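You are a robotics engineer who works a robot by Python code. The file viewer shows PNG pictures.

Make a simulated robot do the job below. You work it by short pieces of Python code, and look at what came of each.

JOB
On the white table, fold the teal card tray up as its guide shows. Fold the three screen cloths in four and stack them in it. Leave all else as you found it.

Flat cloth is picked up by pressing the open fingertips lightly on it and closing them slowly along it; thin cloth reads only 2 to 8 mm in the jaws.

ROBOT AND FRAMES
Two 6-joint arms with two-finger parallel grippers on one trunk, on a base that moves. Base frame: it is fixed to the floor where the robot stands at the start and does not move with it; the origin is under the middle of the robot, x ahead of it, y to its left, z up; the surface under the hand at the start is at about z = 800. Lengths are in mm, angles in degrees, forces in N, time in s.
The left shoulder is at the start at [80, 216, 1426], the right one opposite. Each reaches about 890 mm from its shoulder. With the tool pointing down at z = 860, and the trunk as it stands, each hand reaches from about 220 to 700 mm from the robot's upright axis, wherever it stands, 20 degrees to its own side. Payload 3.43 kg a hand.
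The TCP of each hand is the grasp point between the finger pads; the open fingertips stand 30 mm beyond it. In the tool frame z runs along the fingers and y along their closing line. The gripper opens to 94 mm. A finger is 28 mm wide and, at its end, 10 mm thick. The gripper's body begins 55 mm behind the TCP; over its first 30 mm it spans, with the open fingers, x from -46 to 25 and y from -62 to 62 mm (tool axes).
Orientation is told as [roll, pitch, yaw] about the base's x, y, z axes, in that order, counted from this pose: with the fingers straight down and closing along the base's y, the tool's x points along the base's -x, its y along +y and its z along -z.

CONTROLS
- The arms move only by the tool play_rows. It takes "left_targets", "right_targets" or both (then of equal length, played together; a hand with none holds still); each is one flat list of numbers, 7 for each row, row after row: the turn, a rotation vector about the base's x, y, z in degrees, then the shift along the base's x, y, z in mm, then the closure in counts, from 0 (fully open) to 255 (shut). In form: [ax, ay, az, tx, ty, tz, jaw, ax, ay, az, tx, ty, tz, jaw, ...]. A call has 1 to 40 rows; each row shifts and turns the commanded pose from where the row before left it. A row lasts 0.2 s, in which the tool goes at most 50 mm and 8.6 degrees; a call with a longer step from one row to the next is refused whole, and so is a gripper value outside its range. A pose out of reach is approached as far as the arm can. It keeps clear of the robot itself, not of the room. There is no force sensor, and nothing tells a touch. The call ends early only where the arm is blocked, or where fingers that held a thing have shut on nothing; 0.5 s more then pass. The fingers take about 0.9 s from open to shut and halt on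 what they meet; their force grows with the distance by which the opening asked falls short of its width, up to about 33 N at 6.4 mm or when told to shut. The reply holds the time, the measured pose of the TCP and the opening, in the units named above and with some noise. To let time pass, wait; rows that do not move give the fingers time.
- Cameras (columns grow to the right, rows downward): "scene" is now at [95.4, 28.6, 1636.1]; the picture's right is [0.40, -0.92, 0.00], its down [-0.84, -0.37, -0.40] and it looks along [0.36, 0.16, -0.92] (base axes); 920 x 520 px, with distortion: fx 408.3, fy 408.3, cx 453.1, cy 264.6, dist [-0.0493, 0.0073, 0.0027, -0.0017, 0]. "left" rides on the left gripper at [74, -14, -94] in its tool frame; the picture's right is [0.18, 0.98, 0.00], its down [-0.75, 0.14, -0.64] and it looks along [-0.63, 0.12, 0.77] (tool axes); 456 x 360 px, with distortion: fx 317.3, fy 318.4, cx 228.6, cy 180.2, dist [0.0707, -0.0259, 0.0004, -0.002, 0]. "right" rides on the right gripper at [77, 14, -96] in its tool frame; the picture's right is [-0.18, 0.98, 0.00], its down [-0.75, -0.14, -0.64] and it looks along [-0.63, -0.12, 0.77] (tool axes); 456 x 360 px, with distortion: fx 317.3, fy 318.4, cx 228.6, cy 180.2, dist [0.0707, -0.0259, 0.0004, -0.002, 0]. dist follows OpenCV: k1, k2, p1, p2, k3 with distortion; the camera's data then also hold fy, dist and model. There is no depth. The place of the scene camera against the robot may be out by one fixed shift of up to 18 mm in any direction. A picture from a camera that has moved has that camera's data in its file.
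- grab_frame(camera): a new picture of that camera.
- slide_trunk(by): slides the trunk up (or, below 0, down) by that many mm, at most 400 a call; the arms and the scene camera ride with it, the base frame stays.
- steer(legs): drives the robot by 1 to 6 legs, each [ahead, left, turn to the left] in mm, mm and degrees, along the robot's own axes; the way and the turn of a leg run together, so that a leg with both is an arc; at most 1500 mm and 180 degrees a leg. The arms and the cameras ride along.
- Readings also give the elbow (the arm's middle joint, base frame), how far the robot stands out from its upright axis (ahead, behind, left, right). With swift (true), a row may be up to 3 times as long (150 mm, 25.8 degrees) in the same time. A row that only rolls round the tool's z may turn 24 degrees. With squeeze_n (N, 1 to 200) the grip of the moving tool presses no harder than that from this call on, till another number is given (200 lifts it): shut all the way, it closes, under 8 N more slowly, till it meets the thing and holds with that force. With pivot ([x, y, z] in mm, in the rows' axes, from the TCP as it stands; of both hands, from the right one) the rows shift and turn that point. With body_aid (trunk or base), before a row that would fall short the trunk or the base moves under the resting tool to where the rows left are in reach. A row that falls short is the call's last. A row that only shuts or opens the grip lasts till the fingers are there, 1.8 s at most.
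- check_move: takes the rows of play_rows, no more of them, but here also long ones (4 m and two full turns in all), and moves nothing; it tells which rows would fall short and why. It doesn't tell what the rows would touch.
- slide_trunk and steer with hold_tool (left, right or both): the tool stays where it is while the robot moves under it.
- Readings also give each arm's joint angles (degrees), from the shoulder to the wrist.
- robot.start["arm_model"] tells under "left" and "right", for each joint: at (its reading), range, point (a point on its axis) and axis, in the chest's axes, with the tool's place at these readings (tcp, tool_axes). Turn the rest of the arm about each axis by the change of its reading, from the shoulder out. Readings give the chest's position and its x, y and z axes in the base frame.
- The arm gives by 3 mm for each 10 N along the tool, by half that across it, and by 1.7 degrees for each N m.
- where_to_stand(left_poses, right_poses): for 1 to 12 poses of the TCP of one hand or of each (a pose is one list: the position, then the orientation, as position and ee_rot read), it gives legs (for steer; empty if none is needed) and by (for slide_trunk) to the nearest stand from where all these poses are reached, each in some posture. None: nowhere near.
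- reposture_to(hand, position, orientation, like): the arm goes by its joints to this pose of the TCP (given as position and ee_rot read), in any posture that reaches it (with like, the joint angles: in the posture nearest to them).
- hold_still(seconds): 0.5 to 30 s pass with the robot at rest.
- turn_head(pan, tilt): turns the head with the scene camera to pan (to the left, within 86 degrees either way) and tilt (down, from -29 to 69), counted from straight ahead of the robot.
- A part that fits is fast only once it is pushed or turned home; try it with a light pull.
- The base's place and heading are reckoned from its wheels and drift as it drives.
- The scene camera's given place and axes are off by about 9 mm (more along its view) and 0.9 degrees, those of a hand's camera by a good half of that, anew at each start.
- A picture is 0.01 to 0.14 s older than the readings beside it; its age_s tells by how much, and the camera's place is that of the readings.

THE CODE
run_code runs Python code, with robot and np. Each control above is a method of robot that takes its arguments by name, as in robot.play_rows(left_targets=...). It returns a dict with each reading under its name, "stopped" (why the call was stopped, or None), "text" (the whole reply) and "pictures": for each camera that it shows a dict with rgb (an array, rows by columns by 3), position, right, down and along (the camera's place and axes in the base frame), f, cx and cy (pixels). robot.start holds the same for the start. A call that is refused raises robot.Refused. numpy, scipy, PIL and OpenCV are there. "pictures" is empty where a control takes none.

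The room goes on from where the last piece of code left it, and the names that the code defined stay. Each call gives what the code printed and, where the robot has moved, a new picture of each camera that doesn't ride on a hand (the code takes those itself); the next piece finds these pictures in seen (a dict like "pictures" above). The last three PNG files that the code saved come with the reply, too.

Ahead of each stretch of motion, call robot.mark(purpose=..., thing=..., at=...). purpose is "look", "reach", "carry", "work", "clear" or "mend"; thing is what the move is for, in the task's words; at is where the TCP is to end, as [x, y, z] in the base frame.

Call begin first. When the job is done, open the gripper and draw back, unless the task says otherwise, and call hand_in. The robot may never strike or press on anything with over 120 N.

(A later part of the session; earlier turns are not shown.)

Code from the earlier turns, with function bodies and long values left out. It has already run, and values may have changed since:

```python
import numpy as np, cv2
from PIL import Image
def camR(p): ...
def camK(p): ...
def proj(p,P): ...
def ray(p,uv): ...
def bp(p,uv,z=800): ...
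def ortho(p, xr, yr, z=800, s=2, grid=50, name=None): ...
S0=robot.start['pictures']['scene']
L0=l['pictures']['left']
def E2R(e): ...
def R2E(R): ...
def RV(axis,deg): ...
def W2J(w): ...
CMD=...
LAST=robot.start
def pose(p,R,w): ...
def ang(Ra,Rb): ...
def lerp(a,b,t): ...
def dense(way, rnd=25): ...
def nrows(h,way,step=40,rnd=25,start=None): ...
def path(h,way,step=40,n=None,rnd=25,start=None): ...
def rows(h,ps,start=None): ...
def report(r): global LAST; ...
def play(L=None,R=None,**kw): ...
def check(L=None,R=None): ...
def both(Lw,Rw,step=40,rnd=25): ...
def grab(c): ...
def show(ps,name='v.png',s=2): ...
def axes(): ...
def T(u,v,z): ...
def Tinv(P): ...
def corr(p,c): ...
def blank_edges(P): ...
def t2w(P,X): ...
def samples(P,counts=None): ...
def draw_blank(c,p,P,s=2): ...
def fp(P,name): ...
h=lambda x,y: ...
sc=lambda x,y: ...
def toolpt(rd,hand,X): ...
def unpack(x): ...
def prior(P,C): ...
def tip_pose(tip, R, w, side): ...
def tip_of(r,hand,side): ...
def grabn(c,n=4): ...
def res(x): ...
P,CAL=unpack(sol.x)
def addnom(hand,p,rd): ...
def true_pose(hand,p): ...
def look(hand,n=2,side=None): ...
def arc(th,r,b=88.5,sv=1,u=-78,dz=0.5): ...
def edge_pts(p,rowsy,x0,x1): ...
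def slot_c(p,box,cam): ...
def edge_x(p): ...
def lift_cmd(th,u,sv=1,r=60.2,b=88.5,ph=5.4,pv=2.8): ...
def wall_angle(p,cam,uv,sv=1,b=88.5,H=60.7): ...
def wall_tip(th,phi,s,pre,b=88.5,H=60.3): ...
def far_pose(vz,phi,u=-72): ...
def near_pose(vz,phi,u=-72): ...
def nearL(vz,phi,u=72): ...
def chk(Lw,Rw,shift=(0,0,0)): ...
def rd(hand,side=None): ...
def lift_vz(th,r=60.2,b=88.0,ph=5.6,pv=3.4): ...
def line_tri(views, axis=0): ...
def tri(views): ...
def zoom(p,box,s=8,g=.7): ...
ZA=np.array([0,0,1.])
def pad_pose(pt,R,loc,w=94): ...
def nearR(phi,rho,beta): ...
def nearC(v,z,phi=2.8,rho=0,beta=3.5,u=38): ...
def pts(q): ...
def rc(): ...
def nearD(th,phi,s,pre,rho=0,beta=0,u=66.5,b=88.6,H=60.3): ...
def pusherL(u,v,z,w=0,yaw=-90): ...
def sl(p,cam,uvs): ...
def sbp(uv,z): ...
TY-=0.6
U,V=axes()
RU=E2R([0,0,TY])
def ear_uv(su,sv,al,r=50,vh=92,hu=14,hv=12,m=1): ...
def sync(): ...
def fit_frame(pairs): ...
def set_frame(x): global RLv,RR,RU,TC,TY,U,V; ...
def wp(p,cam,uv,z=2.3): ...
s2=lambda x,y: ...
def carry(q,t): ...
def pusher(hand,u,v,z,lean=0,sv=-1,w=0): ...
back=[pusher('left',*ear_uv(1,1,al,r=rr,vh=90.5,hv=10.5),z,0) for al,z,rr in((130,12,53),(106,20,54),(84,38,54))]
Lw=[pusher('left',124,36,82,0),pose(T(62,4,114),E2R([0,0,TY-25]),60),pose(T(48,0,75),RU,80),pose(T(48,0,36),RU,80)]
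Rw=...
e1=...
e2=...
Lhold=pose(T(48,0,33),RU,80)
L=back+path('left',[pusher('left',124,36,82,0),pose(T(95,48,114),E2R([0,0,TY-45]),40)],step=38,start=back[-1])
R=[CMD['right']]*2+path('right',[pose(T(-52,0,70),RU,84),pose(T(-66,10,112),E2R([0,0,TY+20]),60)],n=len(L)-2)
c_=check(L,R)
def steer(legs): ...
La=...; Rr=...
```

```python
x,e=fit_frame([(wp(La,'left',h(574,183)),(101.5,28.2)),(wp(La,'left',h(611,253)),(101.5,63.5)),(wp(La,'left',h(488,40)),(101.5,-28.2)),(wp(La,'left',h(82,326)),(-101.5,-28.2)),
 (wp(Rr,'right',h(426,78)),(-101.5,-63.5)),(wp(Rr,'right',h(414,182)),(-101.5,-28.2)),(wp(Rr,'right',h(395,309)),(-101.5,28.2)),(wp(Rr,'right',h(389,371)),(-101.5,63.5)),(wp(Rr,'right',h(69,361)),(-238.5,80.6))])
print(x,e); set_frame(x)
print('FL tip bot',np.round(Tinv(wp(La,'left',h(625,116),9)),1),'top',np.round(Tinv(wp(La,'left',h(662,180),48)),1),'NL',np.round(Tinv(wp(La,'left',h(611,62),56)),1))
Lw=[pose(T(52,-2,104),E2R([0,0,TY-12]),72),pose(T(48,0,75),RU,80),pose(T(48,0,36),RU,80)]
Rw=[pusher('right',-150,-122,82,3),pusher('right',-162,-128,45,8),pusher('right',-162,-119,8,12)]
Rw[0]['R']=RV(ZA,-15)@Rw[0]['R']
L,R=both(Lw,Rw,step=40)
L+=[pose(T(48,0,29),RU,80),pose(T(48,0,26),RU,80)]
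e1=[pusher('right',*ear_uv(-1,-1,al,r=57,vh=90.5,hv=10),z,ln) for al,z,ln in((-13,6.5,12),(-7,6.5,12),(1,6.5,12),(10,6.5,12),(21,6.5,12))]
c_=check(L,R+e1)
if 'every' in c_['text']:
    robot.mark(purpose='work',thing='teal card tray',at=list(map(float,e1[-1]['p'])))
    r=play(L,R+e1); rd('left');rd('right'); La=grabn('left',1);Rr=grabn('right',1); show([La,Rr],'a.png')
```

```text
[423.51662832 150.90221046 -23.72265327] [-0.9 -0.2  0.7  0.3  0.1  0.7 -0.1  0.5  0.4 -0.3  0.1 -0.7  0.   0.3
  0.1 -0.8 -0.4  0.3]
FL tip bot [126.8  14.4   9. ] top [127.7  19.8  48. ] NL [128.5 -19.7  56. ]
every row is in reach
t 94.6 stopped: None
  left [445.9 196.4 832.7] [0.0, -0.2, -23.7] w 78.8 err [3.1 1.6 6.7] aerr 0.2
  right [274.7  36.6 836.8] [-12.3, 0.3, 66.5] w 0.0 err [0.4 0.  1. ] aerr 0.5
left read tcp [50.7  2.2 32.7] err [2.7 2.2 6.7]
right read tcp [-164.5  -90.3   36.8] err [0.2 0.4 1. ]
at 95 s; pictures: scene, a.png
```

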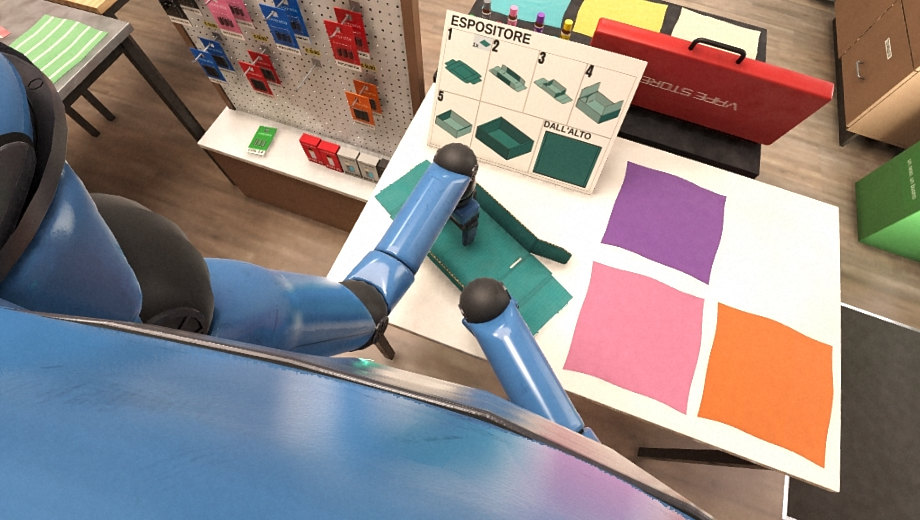

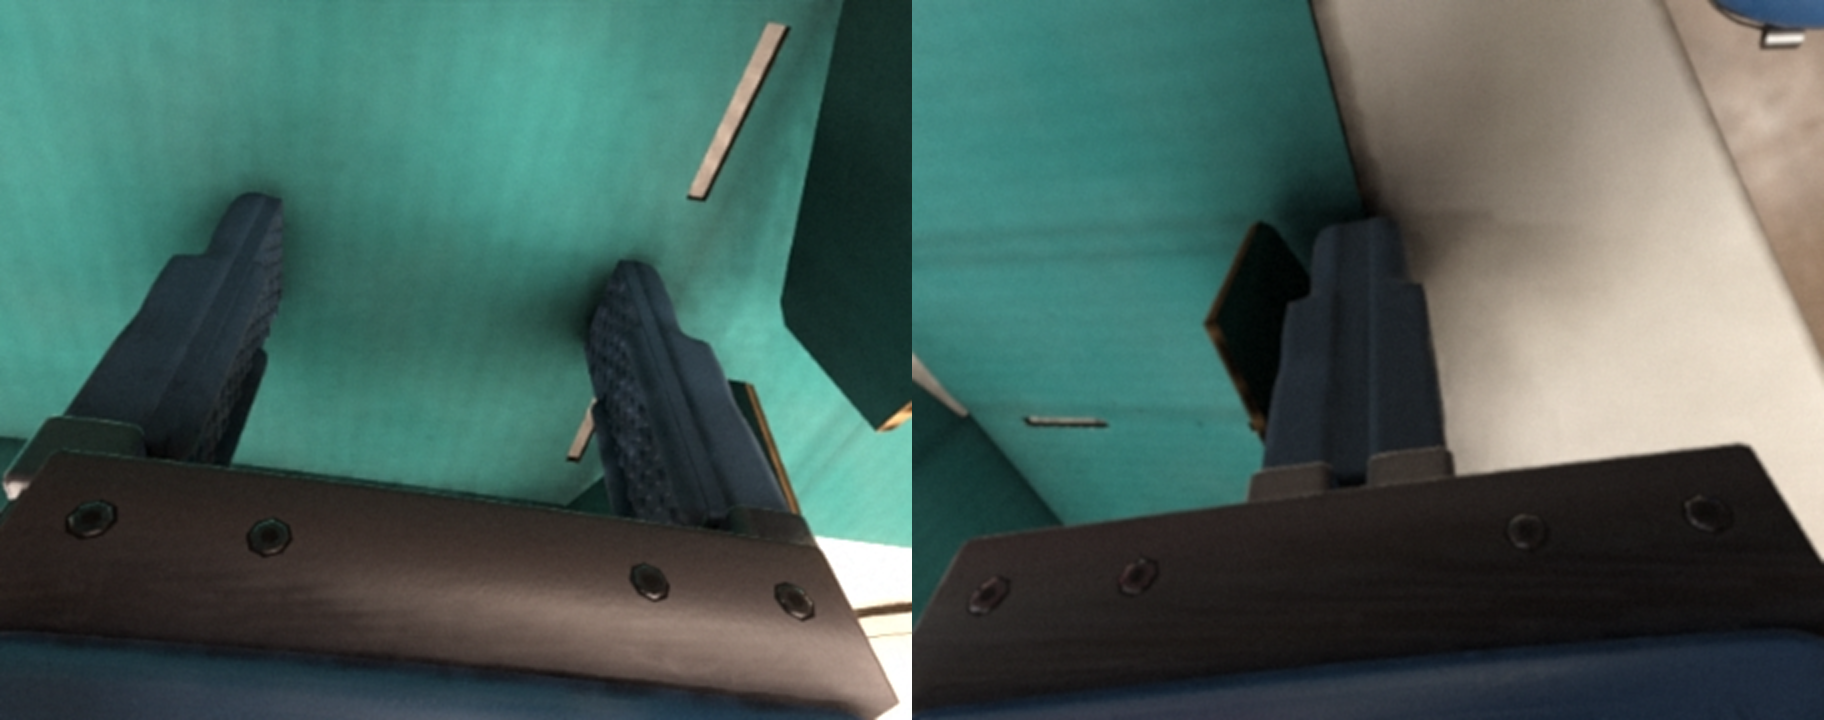

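```python
e2=[pusher('right',*ear_uv(-1,-1,al,r=rr,vh=91,hv=10.5),z,ln) for al,z,ln,rr in((36,6.5,12,57),(53,7.5,9,56),(71,8,6,55),(88,9,3,54),(105,9,0,53),(121,9,0,52),(135,9,0,52),(144,9,0,52),(145,9,0,52),(145,9,0,52))]
back=[pusher('right',*ear_uv(-1,-1,al,r=rr,vh=91,hv=10.5),z,0) for al,z,rr in((130,10,53),(108,14,55))]
tr=path('right',[pusher('right',-136,-22,40,0),pusher('right',-146,40,78,0),pusher('right',-136,134,80,3,1),pusher('right',-136,135,8,4,1)],step=40,rnd=25,start=back[-1])
e1=[pusher('right',*ear_uv(-1,1,al,r=rr,vh=90,hv=10),z,ln,1) for al,z,ln,rr in((-28,6.5,7,52),(-17,6.5,10,55),(-6,6.5,12,57),(3,6.5,12,57),(12,6.5,12,57),(22,6.5,12,57))]
c_=check(R=e2+back+tr+e1)
if 'every' in c_['text']:
    robot.mark(purpose='work',thing='teal card tray',at=list(map(float,e2[-1]['p'])))
    r=play(R=e2[:-1]); rd('right'); Rb=grabn('right',1)
    e=np.array(r['right_position'])-CMD['right']['p']
    if not r['stopped'] and np.linalg.norm(e)<5:
        robot.mark(purpose='work',thing='teal card tray',at=list(map(float,e1[-1]['p'])))
        r=play(R=back+tr+e1); rd('left');rd('right')
    Rr=grabn('right',1); show([Rb,Rr],'a.png')
```

```text
every row is in reach
t 96.7 stopped: None
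  left [445.9 196.3 832.7] [0.0, -0.2, -23.7] w 78.8 err [3.1 1.5 6.7] aerr 0.2
  right [352.3 102.6 840.4] [-0.1, 0.1, 66.5] w 0.0 err [1.1 0.2 1.4] aerr 0.3
right read tcp [-72.9 -45.8  40.4] err [0.6 1.  1.4]
t 100.4 stopped: None
  left [446.  196.3 832.7] [0.0, -0.2, -23.7] w 78.8 err [3.2 1.5 6.7] aerr 0.2
  right [440.1 -35.9 836.9] [11.7, -0.1, 66.6] w 0.0 err [ 1.1 -0.1  1.1] aerr 0.5
left read tcp [50.6  2.3 32.7] err [2.6 2.3 6.7]
right read tcp [-164.3   90.3   36.9] err [0.3 1.1 1.1]
at 100 s; pictures: scene, a.png
```

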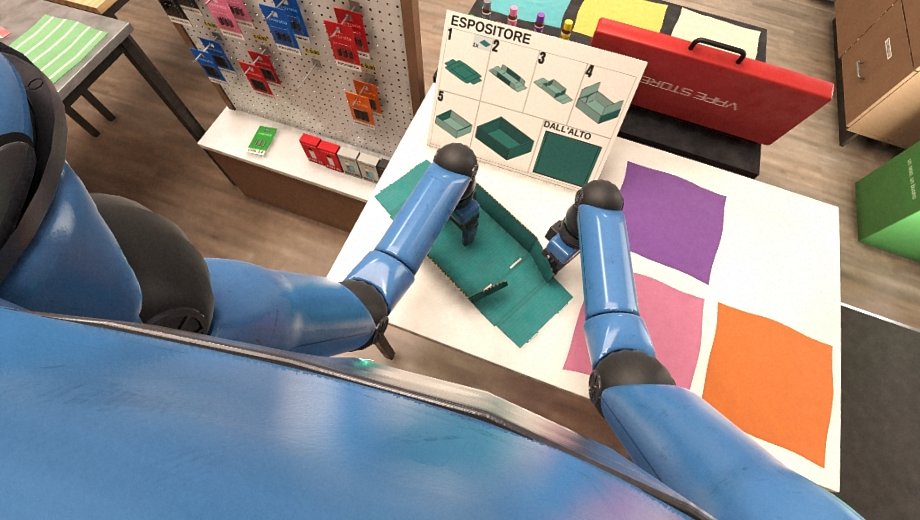

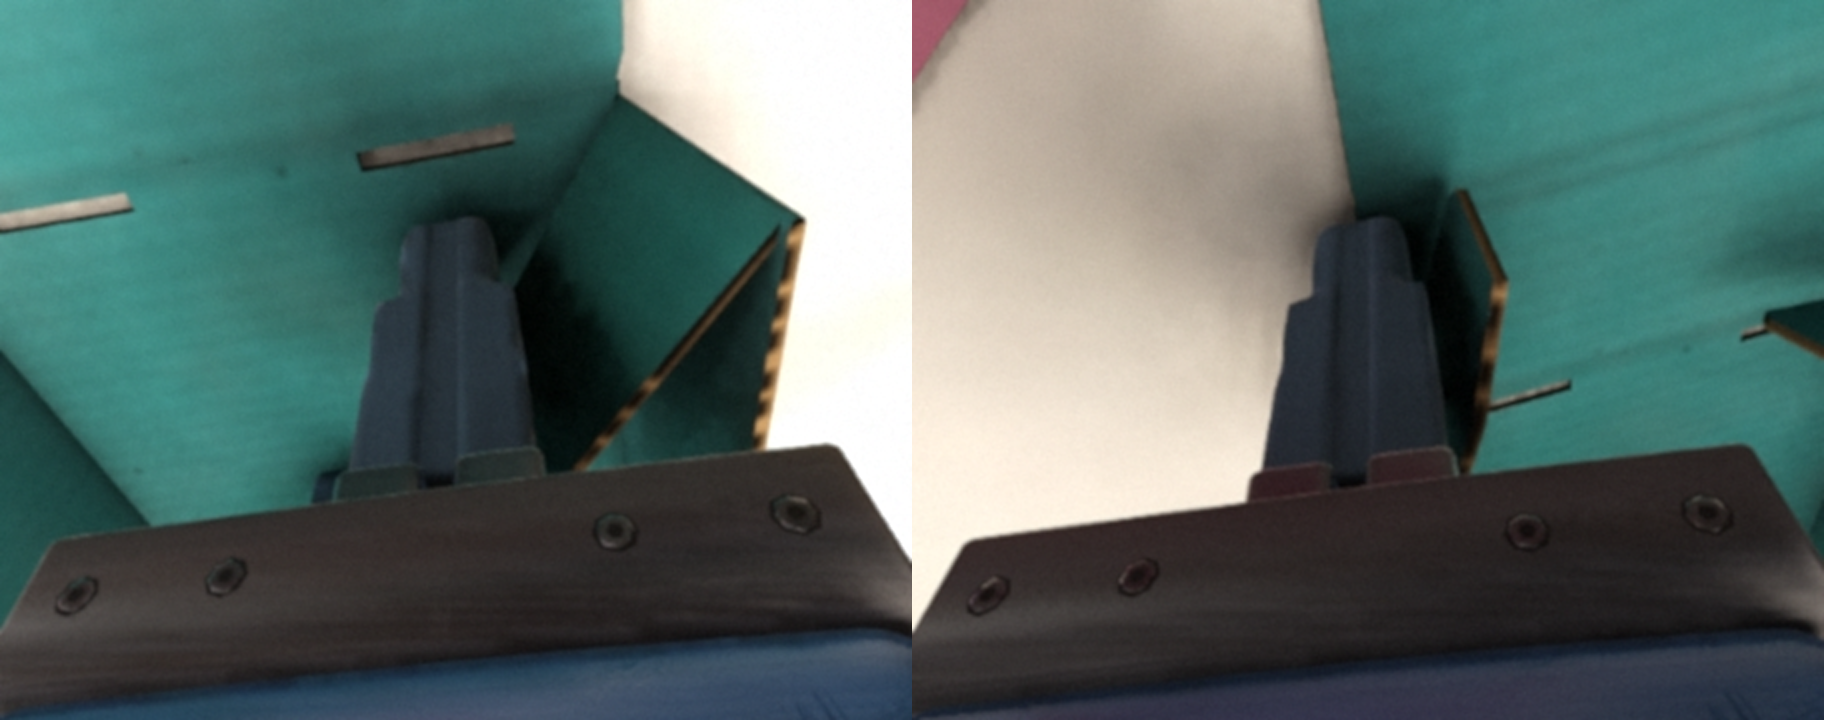

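```python
def endR(su,phi,rho=0,beta=0): return RV(ZA,-su*beta)@RV(U,-rho)@RV(V,-su*phi)@RU if (phi or rho or beta) else RU
def endC(su,s,z,phi=3,rho=0,beta=3.5,w=70,v=14): return pad_pose(T(su*s,v,z),endR(su,phi,rho,beta),(-14,su*w/2,30),w)
def endD(su,s,z,phi,up=0,rho=0,beta=0,w=70,v=-14): return pad_pose(T(su*s,v,z),endR(su,phi,rho,beta),(14,su*w/2,30-up),w)
def epts(q,su,w=None):
    w=w or q['w']; return [np.round(Tinv(q['p']+q['R']@np.array(c)),1).tolist() for c in((-14,su*w/2,30),(14,su*w/2,30),(14,-su*w/2,30))]
def erc(hd,su): print('   corners',epts(pose(LAST[hd+'_position'],E2R(LAST[hd+'_ee_rot']),LAST[hd+'_width']),su),'cmd',epts(CMD[hd],su)[0])
print(epts(endC(-1,238,11),-1),epts(endC(-1,238,11,4.5,17),-1),epts(endC(1,238,11,4.5,17),1))
e1=[pusher('right',*ear_uv(-1,1,al,r=rr,vh=90.5,hv=10.5),z,ln,1) for al,z,ln,rr in((36,6.5,12,57),(53,7,10,56),(71,8,7,55),(88,9,3,54),(105,9,0,53),(121,9,0,52),(135,9,0,52),(145,9,0,52),(145.5,9,0,52))]
back=[pusher('right',*ear_uv(-1,1,al,r=rr,vh=90.5,hv=10.5),z,0) for al,z,rr in((130,12,53),(106,14,54),(82,18,54))]
tr=path('right',[pose(T(-165,42,60),E2R([0,0,TY+75]),0),pose(T(-205,12,66),E2R([0,0,TY+28]),45),endC(-1,246,22),endC(-1,245,9)],step=38,rnd=25,start=back[-1])
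c_=check(R=e1+back+tr)
if 'every' in c_['text']:
    robot.mark(purpose='work',thing='teal card tray',at=list(map(float,e1[-1]['p'])))
    r=play(R=e1); rd('right'); Rb=grabn('right',1)
    e=np.array(r['right_position'])-CMD['right']['p']
    if not r['stopped'] and np.linalg.norm(e)<5:
        robot.mark(purpose='reach',thing='teal card tray',at=list(map(float,tr[-1]['p'])))
        r=play(R=back+tr); erc('right',-1)
    Rr=grabn('right',2); show([Rb,Rr],'a.png')
```

```text
[[-238.0, 14.0, 11.0], [-239.7, -13.9, 11.0], [-169.9, -18.2, 14.7]] [[-238.0, 14.0, 11.0], [-239.6, -12.7, 2.8], [-170.1, -18.6, 8.1]] [[238.0, 14.0, 11.0], [239.6, -12.7, 2.8], [170.1, -18.6, 8.1]]
every row is in reach
t 102.4 stopped: None
  left [446.  196.3 832.7] [0.0, -0.2, -23.7] w 78.8 err [3.2 1.5 6.7] aerr 0.2
  right [437.9  65.5 840.6] [-0.4, 0.1, 66.5] w 0.0 err [1.2 0.3 1.6] aerr 0.5
right read tcp [-72.4  47.5  40.6] err [0.7 1.  1.6]
t 106.4 stopped: None
  left [446.1 196.2 832.7] [0.0, -0.2, -23.7] w 78.8 err [3.3 1.4 6.7] aerr 0.2
  right [337.3 -42.5 841.6] [2.7, -0.2, -20.3] w 70.9 err [1.1 0.4 0.8] aerr 0.4
   corners [[-244.8, 15.0, 10.0], [-246.5, -13.0, 9.9], [-175.8, -17.2, 13.3]] cmd [-245.0, 14.0, 9.0]
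at 106 s; pictures: scene, a.png
```

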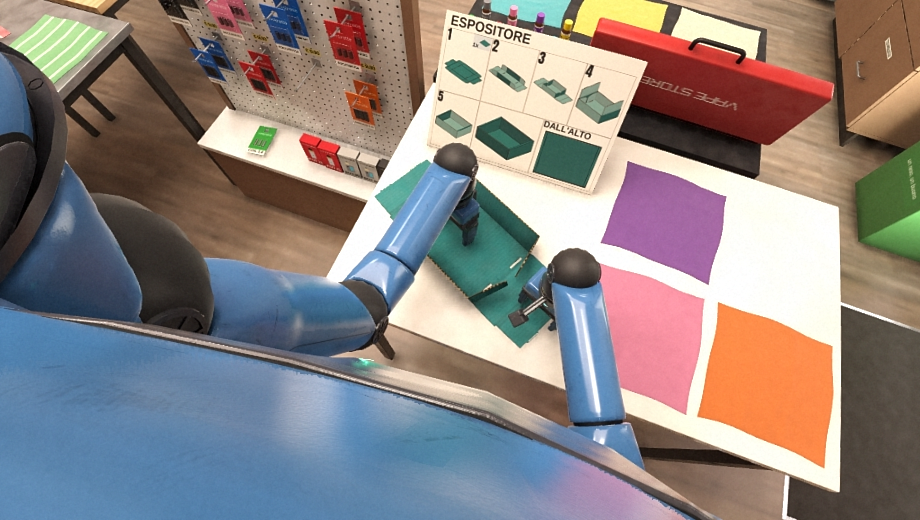

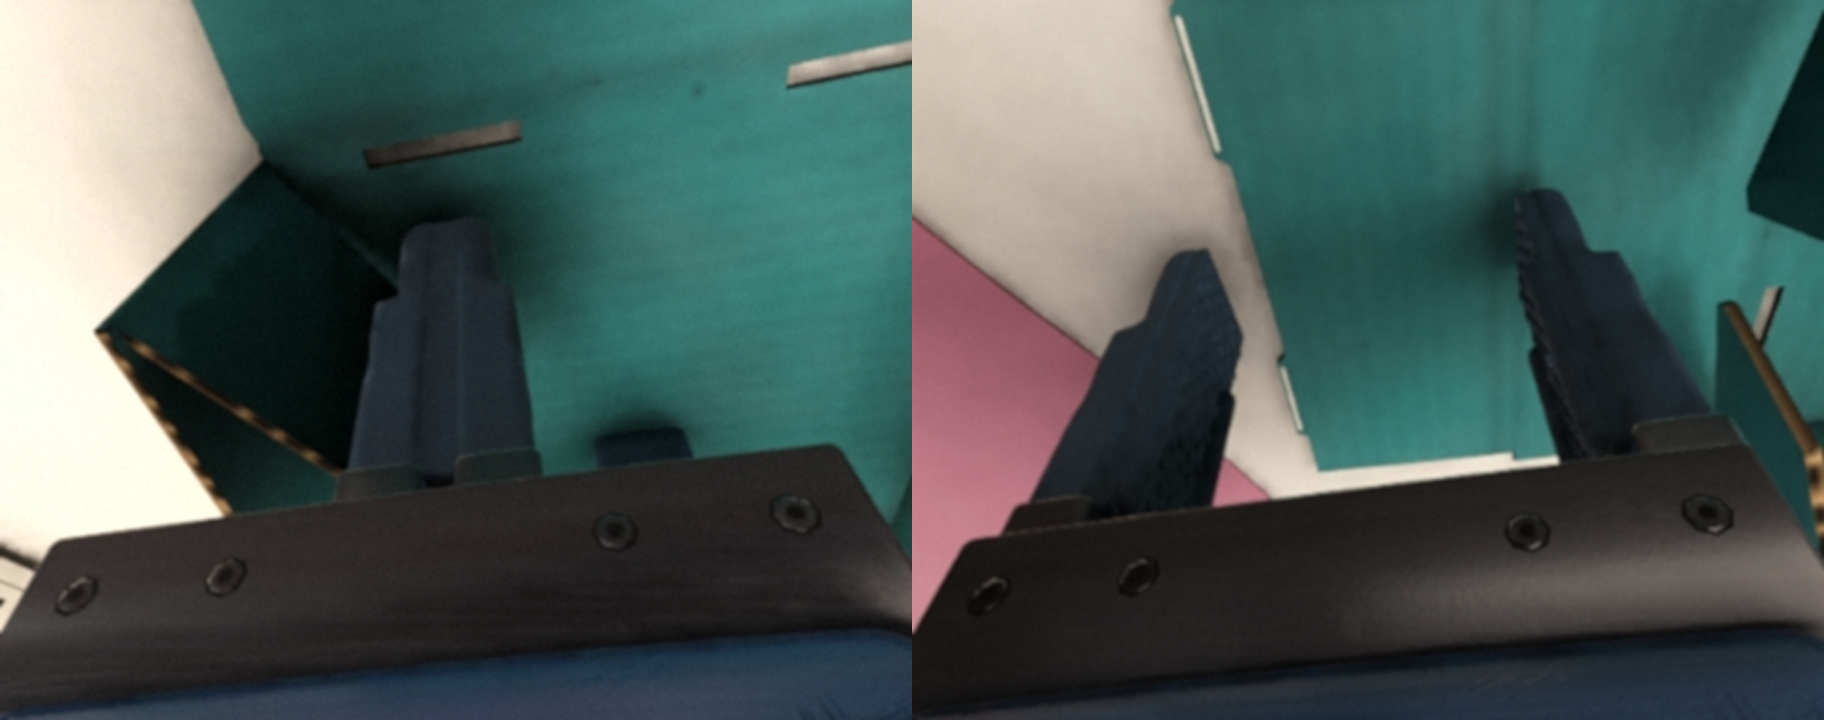

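```python
e=Tinv(bp(corr(Rr,CAL['right']),edge_pts(Rr,[95,105,115,170],140,200),802.3))[:,:2]; print(np.round(e,1).tolist())
print(sl(Rr,'right',[h(318,166),h(308,158),h(259,12),h(372,355),h(390,433),h(407,470),h(600,453)]))
se=-e[:3,0].mean(); print(se)
su=-1
a=[endC(su,se+4,3.5),endC(su,se+2.5,-1),endC(su,se-1,-2),endC(su,se-4.8,-2)]
b=[endC(su,se-4.7-ds,z,ph) for ds,z,ph in((0,-.5,3),(0,1.5,3),(0.1,4,3.3),(.4,7.5,3.8),(.8,11,4.3))]
c=[endC(su,se-5.5,11,4.5,rh) for rh in(2.5,6,10,14,17)]
c_=check(R=a+b+c)
robot.mark(purpose='work',thing='teal card tray',at=list(map(float,c[-1]['p'])))
r=play(R=a); erc('right',su)
r=play(R=b); erc('right',su); Ra=grabn('right',1)
e=Tinv(r['right_position'])-Tinv(CMD['right']['p'])
if su*e[0]>1.8:
    r=play(R=c); erc('right',su); Rb=grabn('right',1); show([Ra,Rb],'a.png')
else: show([Ra],'a.png')
```

```text
[[-238.3, -21.8], [-238.2, -16.6], [-238.3, -11.3], [-238.0, 23.5]]
[[-238.3, -27.7], [-240.0, -29.9], [-241.1, -59.1], [-238.2, 28.9], [-239.3, 61.4], [-237.1, 80.0], [-171.7, 83.1]]
238.2836926310464
every row is in reach
t 107.9 stopped: None
  left [446.1 196.2 832.7] [0.0, -0.2, -23.7] w 78.8 err [3.3 1.4 6.7] aerr 0.2
  right [340.3 -35.7 831.7] [2.0, 0.0, -20.4] w 70.2 err [-0.5 -3.4  1.9] aerr 1.0
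   corners [[-237.5, 14.8, 0.5], [-239.1, -13.1, 0.5], [-169.1, -17.2, 2.9]] cmd [-233.5, 14.0, -2.0]
t 109.3 stopped: None
  left [446.2 196.1 832.7] [0.0, -0.2, -23.7] w 78.8 err [3.4 1.3 6.7] aerr 0.2
  right [340.6 -35.  843.7] [3.2, 0.1, -20.4] w 69.8 err [-0.2 -2.6  0.2] aerr 1.1
   corners [[-235.9, 14.7, 11.8], [-237.5, -13.2, 11.8], [-167.9, -17.3, 15.7]] cmd [-232.8, 14.0, 11.0]
t 110.8 stopped: None
  left [446.4 196.3 832.7] [0.0, -0.2, -23.7] w 78.8 err [3.6 1.5 6.7] aerr 0.2
  right [332.3 -32.1 838.5] [4.0, -17.0, -20.4] w 69.8 err [-0.1 -2.7  0.4] aerr 0.6
   corners [[-235.6, 14.8, 11.6], [-237.1, -11.9, 3.5], [-167.7, -17.4, 8.1]] cmd [-232.8, 14.0, 11.0]
at 111 s; pictures: scene, a.png
```

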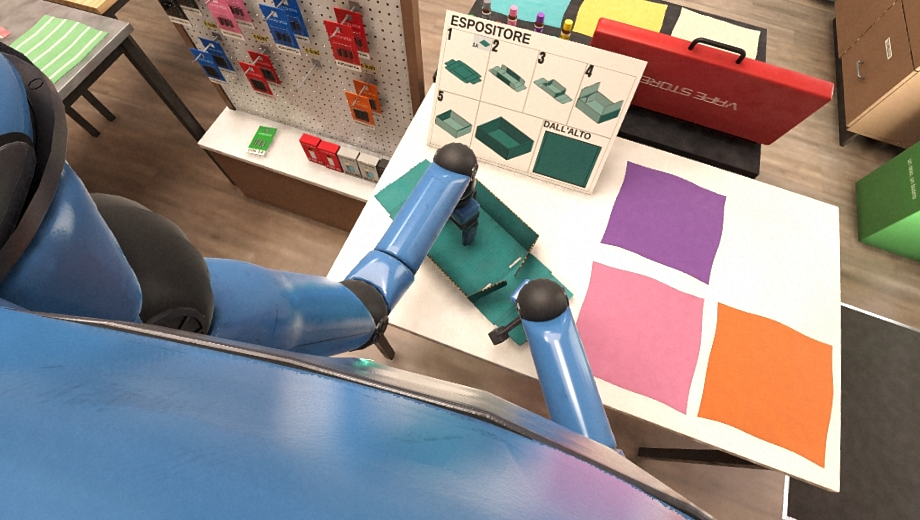

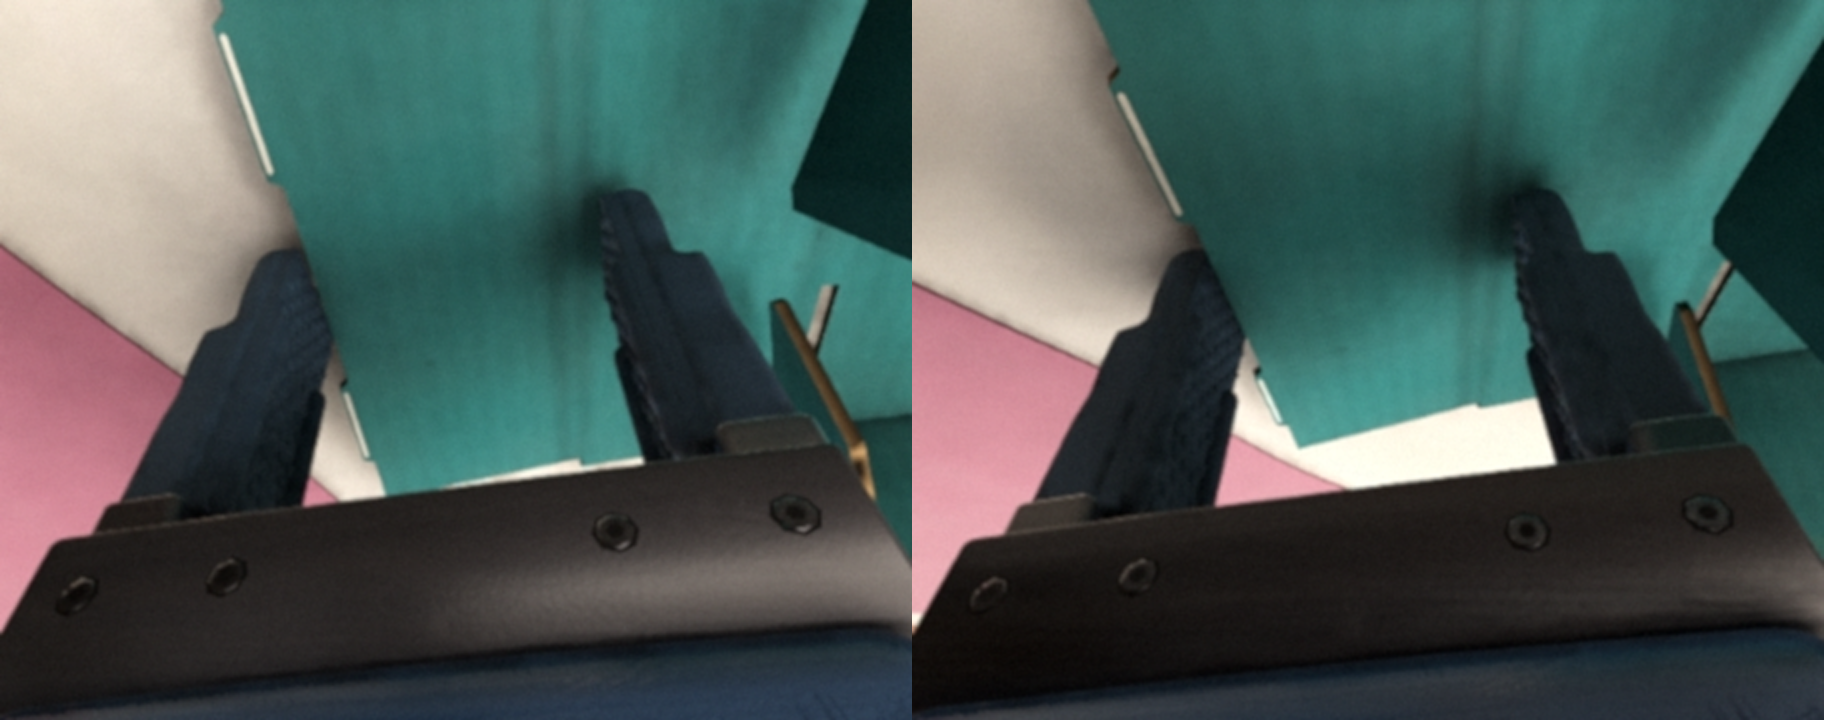

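```python
def end_lift(su,s_cmd,hinge=172.):
    r0=np.hypot(s_cmd-hinge,10.5)
    d=[endC(su,s_cmd,11,5,17,1.5)]
    for th,ph,rho,be,dr in((10.5,6,17,-1.5,0),(13.5,8,17,-2,0),(18,12,16,-2,0),(24,17,13,-2,0),(31,22,9,-2,.5),(39,26,5,-1,1),(47,29,2,0,1.5),(55,30,0,0,1.5)):
        t=np.radians(th); d.append(endD(su,hinge+(r0+dr)*np.cos(t),.5+(r0+dr)*np.sin(t),ph,8.4,rho,be,v=-15.2))
    return d
d1=end_lift(-1,232.8)
d2=[endD(-1,s,z,30) for s,z in((194,50),(182,53),(168,54))]
d3=[endD(-1,s,z,ph) for s,z,ph in((152,54,30),(136,53,30),(122,52,29),(112,52,28),(107,52,28))]
print([epts(q,-1)[1:] for q in d1+d2+d3])
c_=check(R=d1+d2+d3)
if 'every' in c_['text']:
    robot.mark(purpose='work',thing='teal card tray',at=list(map(float,d3[-1]['p'])))
    r=play(R=d1+d2); erc('right',-1); Ra=grabn('right',1); Ss=grabn('scene',2); show([Ra],'a.png')
    Image.fromarray(Ss['rgb']).crop((400,170,640,380)).resize((1200,1050),Image.LANCZOS).save('c.png')
```

```text
[[[-233.5, -12.8, 2.8], [-163.8, -16.4, 8.6]], [[-231.9, -12.7, 3.8], [-162.2, -13.1, 10.8]], [[-230.9, -12.7, 6.9], [-161.5, -13.2, 16.3]], [[-229.0, -12.9, 11.7], [-160.4, -14.5, 25.7]], [[-226.0, -13.3, 17.8], [-158.9, -15.6, 37.7]], [[-222.2, -13.9, 24.8], [-157.2, -15.7, 50.7]], [[-217.1, -14.5, 32.4], [-154.1, -16.1, 63.0]], [[-211.0, -14.9, 39.4], [-149.8, -16.1, 73.3]], [[-204.1, -15.2, 45.0], [-143.4, -15.2, 80.0]], [[-194.0, -14.0, 50.0], [-133.4, -14.0, 85.0]], [[-182.0, -14.0, 53.0], [-121.4, -14.0, 88.0]], [[-168.0, -14.0, 54.0], [-107.4, -14.0, 89.0]], [[-152.0, -14.0, 54.0], [-91.4, -14.0, 89.0]], [[-136.0, -14.0, 53.0], [-75.4, -14.0, 88.0]], [[-122.0, -14.0, 52.0], [-60.8, -14.0, 85.9]], [[-112.0, -14.0, 52.0], [-50.2, -14.0, 84.9]], [[-107.0, -14.0, 52.0], [-45.2, -14.0, 84.9]]]
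every row is in reach
t 113.7 stopped: None
  left [446.6 196.4 832.7] [0.0, -0.2, -23.8] w 78.8 err [3.8 1.6 6.7] aerr 0.2
  right [362.5  10.5 898.3] [29.3, -0.1, -23.6] w 69.1 err [ 0.4 -0.6  0.8] aerr 0.7
   corners [[-168.5, 14.7, 55.3], [-168.6, -13.3, 55.2], [-108.3, -13.5, 89.0]] cmd [-168.0, 14.0, 54.0]
at 114 s; pictures: scene, a.png, c.png
```

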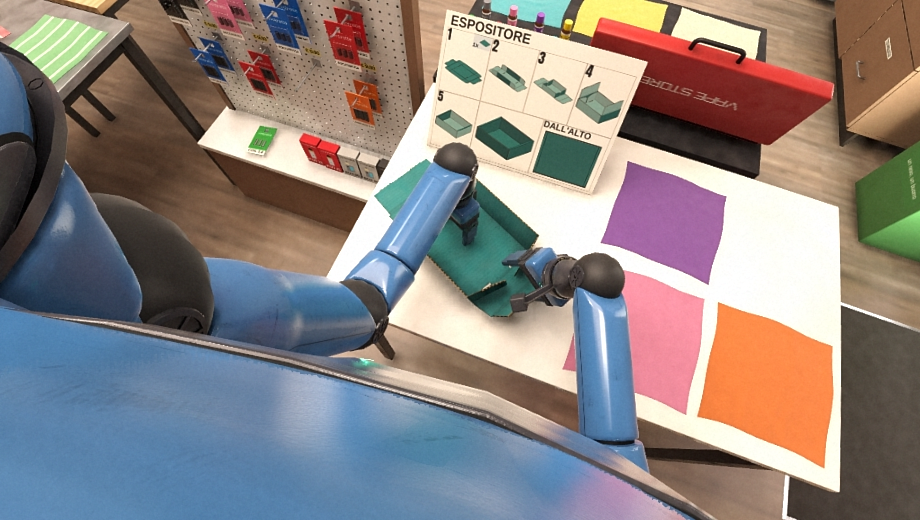

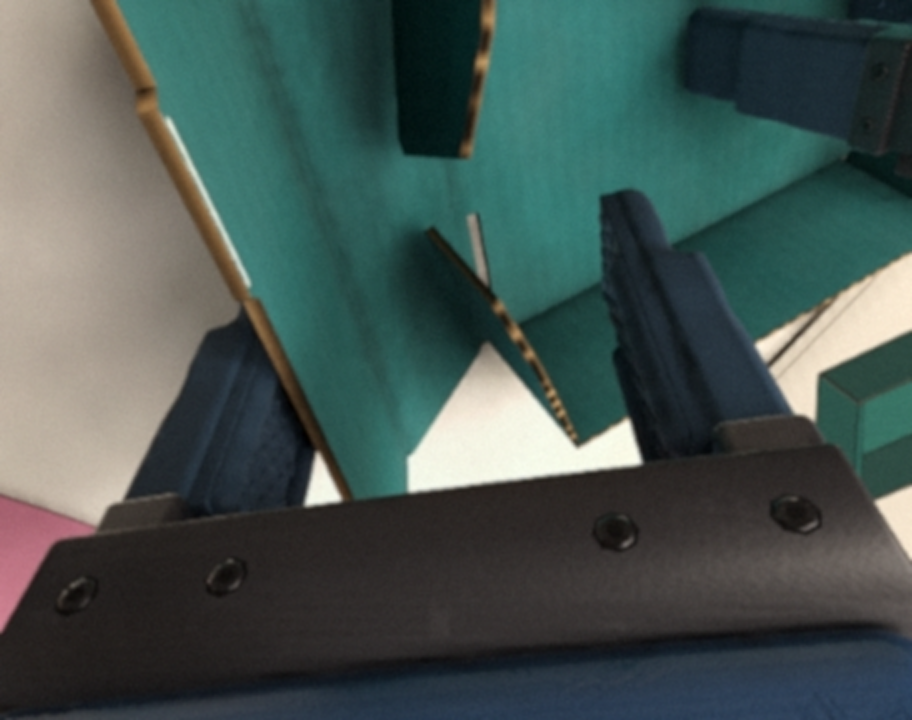

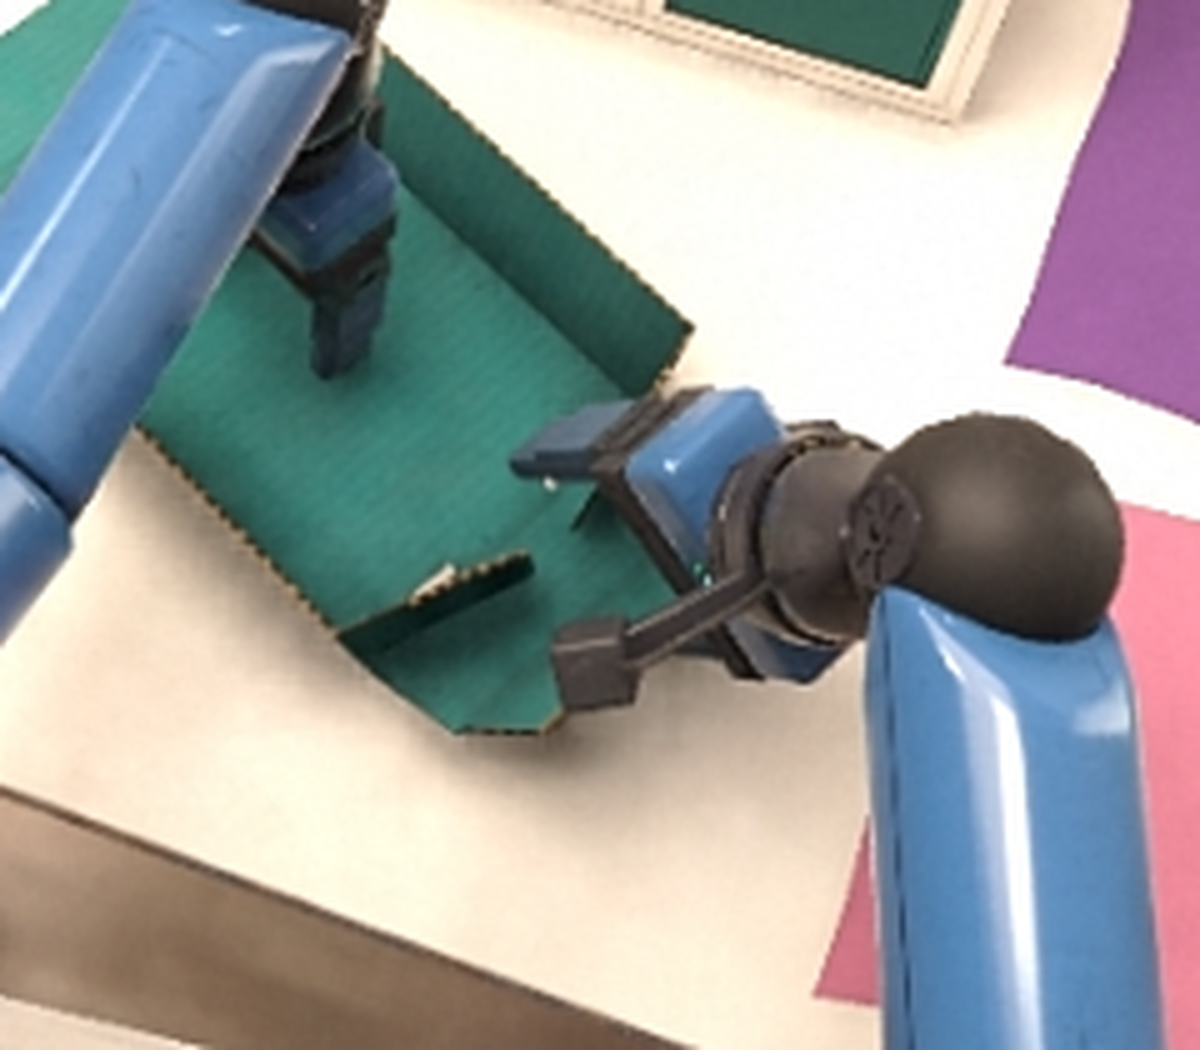

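```python
r=play(R=d3[:4]); erc('right',-1); Ra=grabn('right',1); Ss=grabn('scene',2); show([Ra],'a.png')
Image.fromarray(Ss['rgb']).crop((400,170,640,380)).resize((1200,1050),Image.LANCZOS).save('c.png')
```

```text
t 115.7 stopped: None
  left [446.6 196.1 832.7] [0.0, -0.4, -23.8] w 78.5 err [3.8 1.3 6.7] aerr 0.4
  right [386.2  63.9 906. ] [27.3, 0.1, -23.8] w 70.2 err [ 1.   0.1 11.1] aerr 0.7
   corners [[-112.1, 14.7, 63.2], [-112.1, -13.3, 63.3], [-49.7, -13.1, 95.5]] cmd [-112.0, 14.0, 52.0]
at 116 s; pictures: scene, a.png, c.png
```

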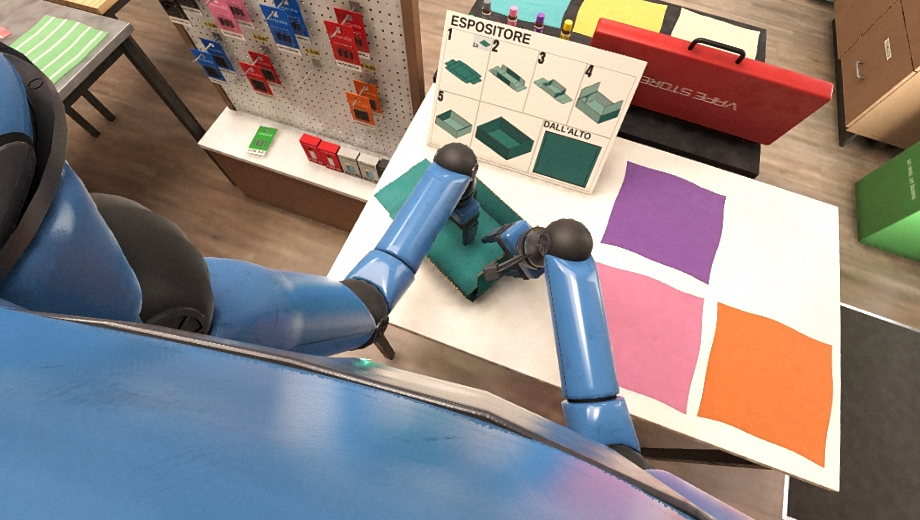

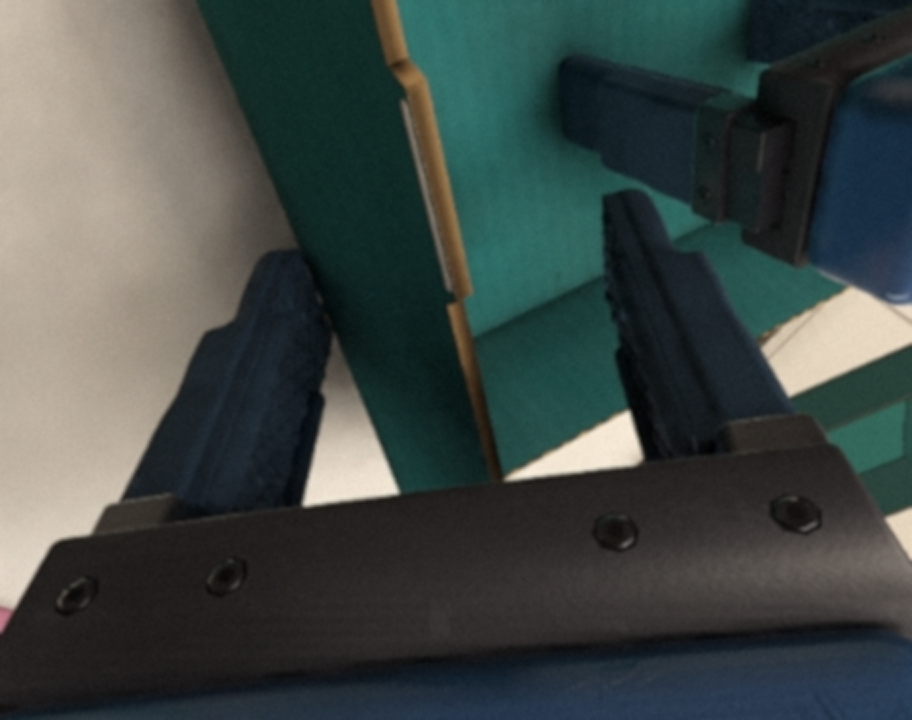

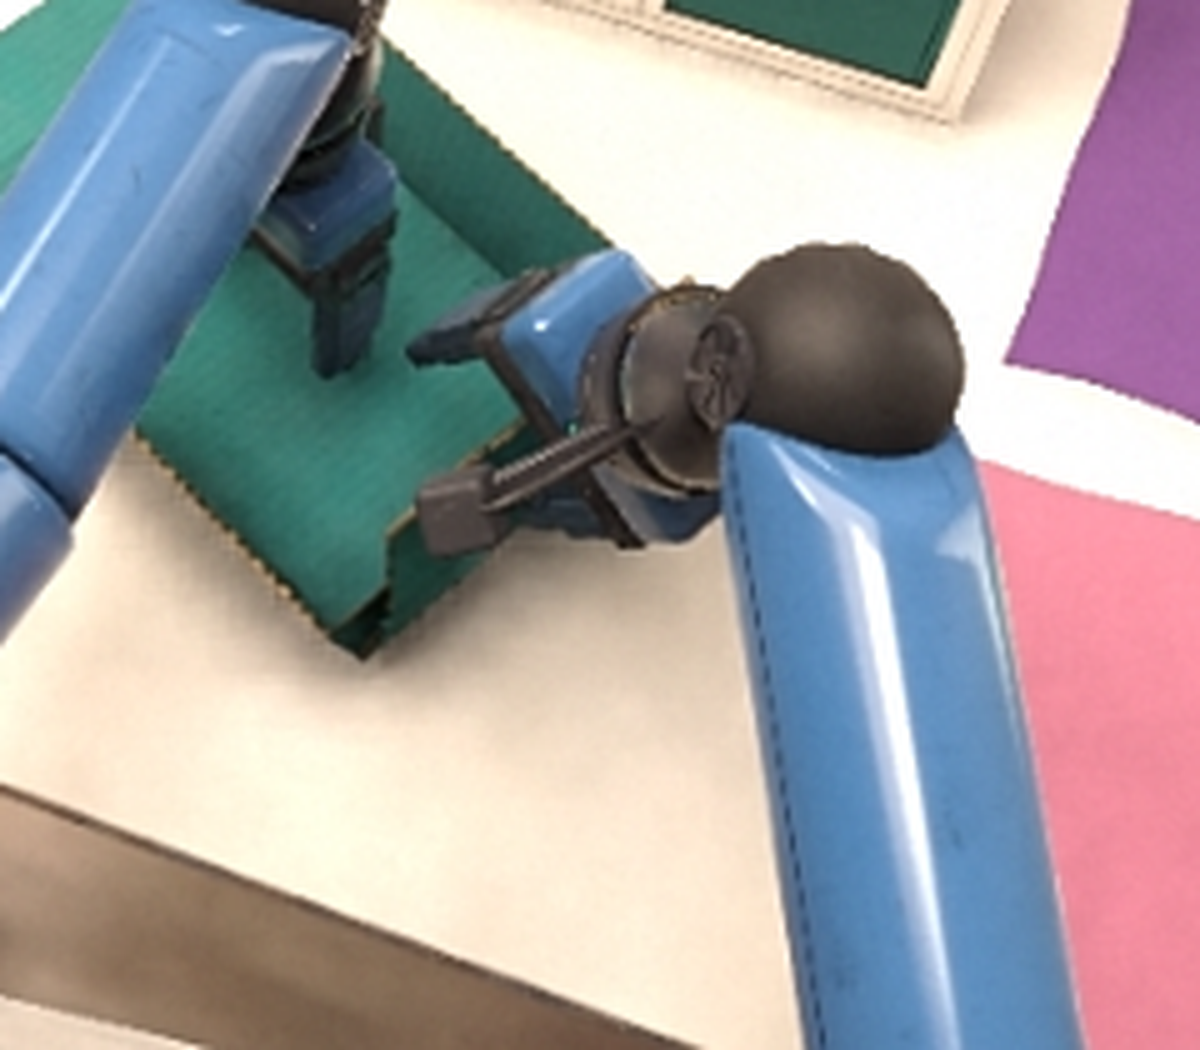

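```python
robot.mark(purpose='work',thing='teal card tray',at=list(map(float,endD(-1,107,62,28)['p'])))
r=play(R=[endD(-1,111,60,28),endD(-1,107,62,28)]); erc('right',-1); Ra=grabn('right',1)
Rw=[endD(-1,122,68,28),endD(-1,150,92,26),endD(-1,168,122,18),pose(T(-90,0,172),RV(V,5)@RU,78),pose(T(-48,0,120),RU,80),pose(T(-48,0,36),RU,80)]
CMD['left']['p']=CMD['left']['p']+[2.6,1.2,0]
Lw=[pose(T(50,0,70),RU,78),pose(T(62,0,115),RU,74),pose(T(190,0,112),RU,70),endC(1,246,30),endC(1,245,9)]
R=path('right',Rw,step=40)+[pose(T(-48,0,29),RU,80),pose(T(-48,0,26),RU,80)]
L=path('left',Lw,step=36); L=[CMD['left']]*3+L
print(len(L),len(R))
c_=check(L,R)
if 'every' in c_['text']:
    robot.mark(purpose='reach',thing='teal card tray',at=list(map(float,L[-1]['p'])))
    r=play(L,R); erc('left',1); rd('right'); La=grabn('left',2); Rr=grabn('right',1); show([Ra,La,Rr],'a.png',s=1.5)
```

```text
t 116.4 stopped: None
  left [446.7 196.  832.7] [0.0, -0.2, -23.8] w 78.5 err [3.9 1.2 6.7] aerr 0.2
  right [388.   68.4 907.3] [27.5, 0.0, -23.8] w 71.3 err [0.8 0.1 2.4] aerr 0.5
   corners [[-107.6, 14.7, 64.2], [-107.6, -13.3, 64.2], [-44.3, -13.3, 97.2]] cmd [-107.0, 14.0, 62.0]
12 11
every row is in reach
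t 119.7 stopped: None
  left [507.1 346.1 839.7] [-3.2, 0.2, -27.4] w 70.9 err [-0.1 -0.2 -1.1] aerr 0.3
  right [406.2 108.2 833. ] [0.0, -0.1, -23.7] w 79.9 err [2.  1.2 7. ] aerr 0.1
   corners [[245.1, 14.0, 7.7], [246.9, -13.9, 7.8], [176.2, -18.5, 11.8]] cmd [245.0, 14.0, 9.0]
right read tcp [-46.1   1.3  33. ] err [1.9 1.3 7. ]
at 120 s; pictures: scene
```

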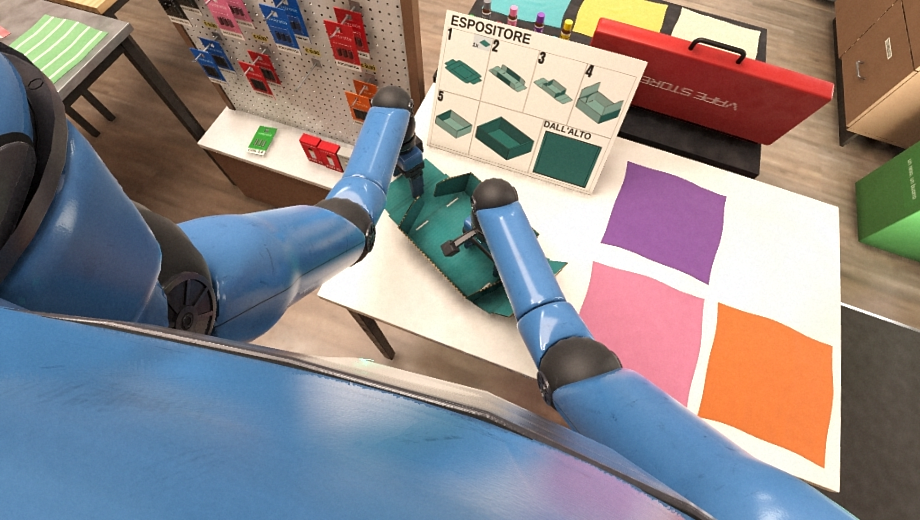

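```python
show([La,Rr],'a.png')
e=Tinv(bp(corr(La,CAL['left']),np.array([[456-x-1,y] for x,y in edge_pts({'rgb':La['rgb'][:,::-1]},[100,110,120,180],130,200)]),802.3))[:,:2]; print(np.round(e,1).tolist())
Ss=grabn('scene',2)
print('shelf corner',np.round(tri([('scene',S0,(188,155)),('scene',Ss,(198,143))])))
# shelf front edge: plane intersection of scene and left camera
def plane(cam,p,a,b):
    q=corr(p,CAL[cam]); d=ray(q,[a,b]); n=np.cross(d[0],d[1]); return n,n@q['position']
n1,c1=plane('scene',S0,(188,155),(356,211)); n2,c2=plane('left',L0,h(402,158),h(900,216))
Pp=np.linalg.solve(np.array([n1,n2,[0,1,0]]),[c1,c2,470]); print('shelf edge',np.round(Pp))
print('board foot',np.round(bp(corr(L0,CAL['left']),[h(430,320),h(408,313),h(900,360)],Pp[2])))
print('orange pack',np.round(tri([('scene',S0,(352,93)),('scene',Ss,(364,81))])),np.round(tri([('scene',S0,(353,122)),('left',L0,h(574,460))])))
```

```text
[[243.9, -24.5], [244.0, -19.4], [244.0, -13.9], [244.2, 24.9]]
shelf corner [ 560. 1280.  429.]
shelf edge [504. 470. 677.]
board foot [[622. 489. 677.]
 [619. 472. 677.]
 [590. 842. 677.]]
orange pack [795. 641. 763.] [782. 656. 650.]
at 120 s; pictures: a.png
```

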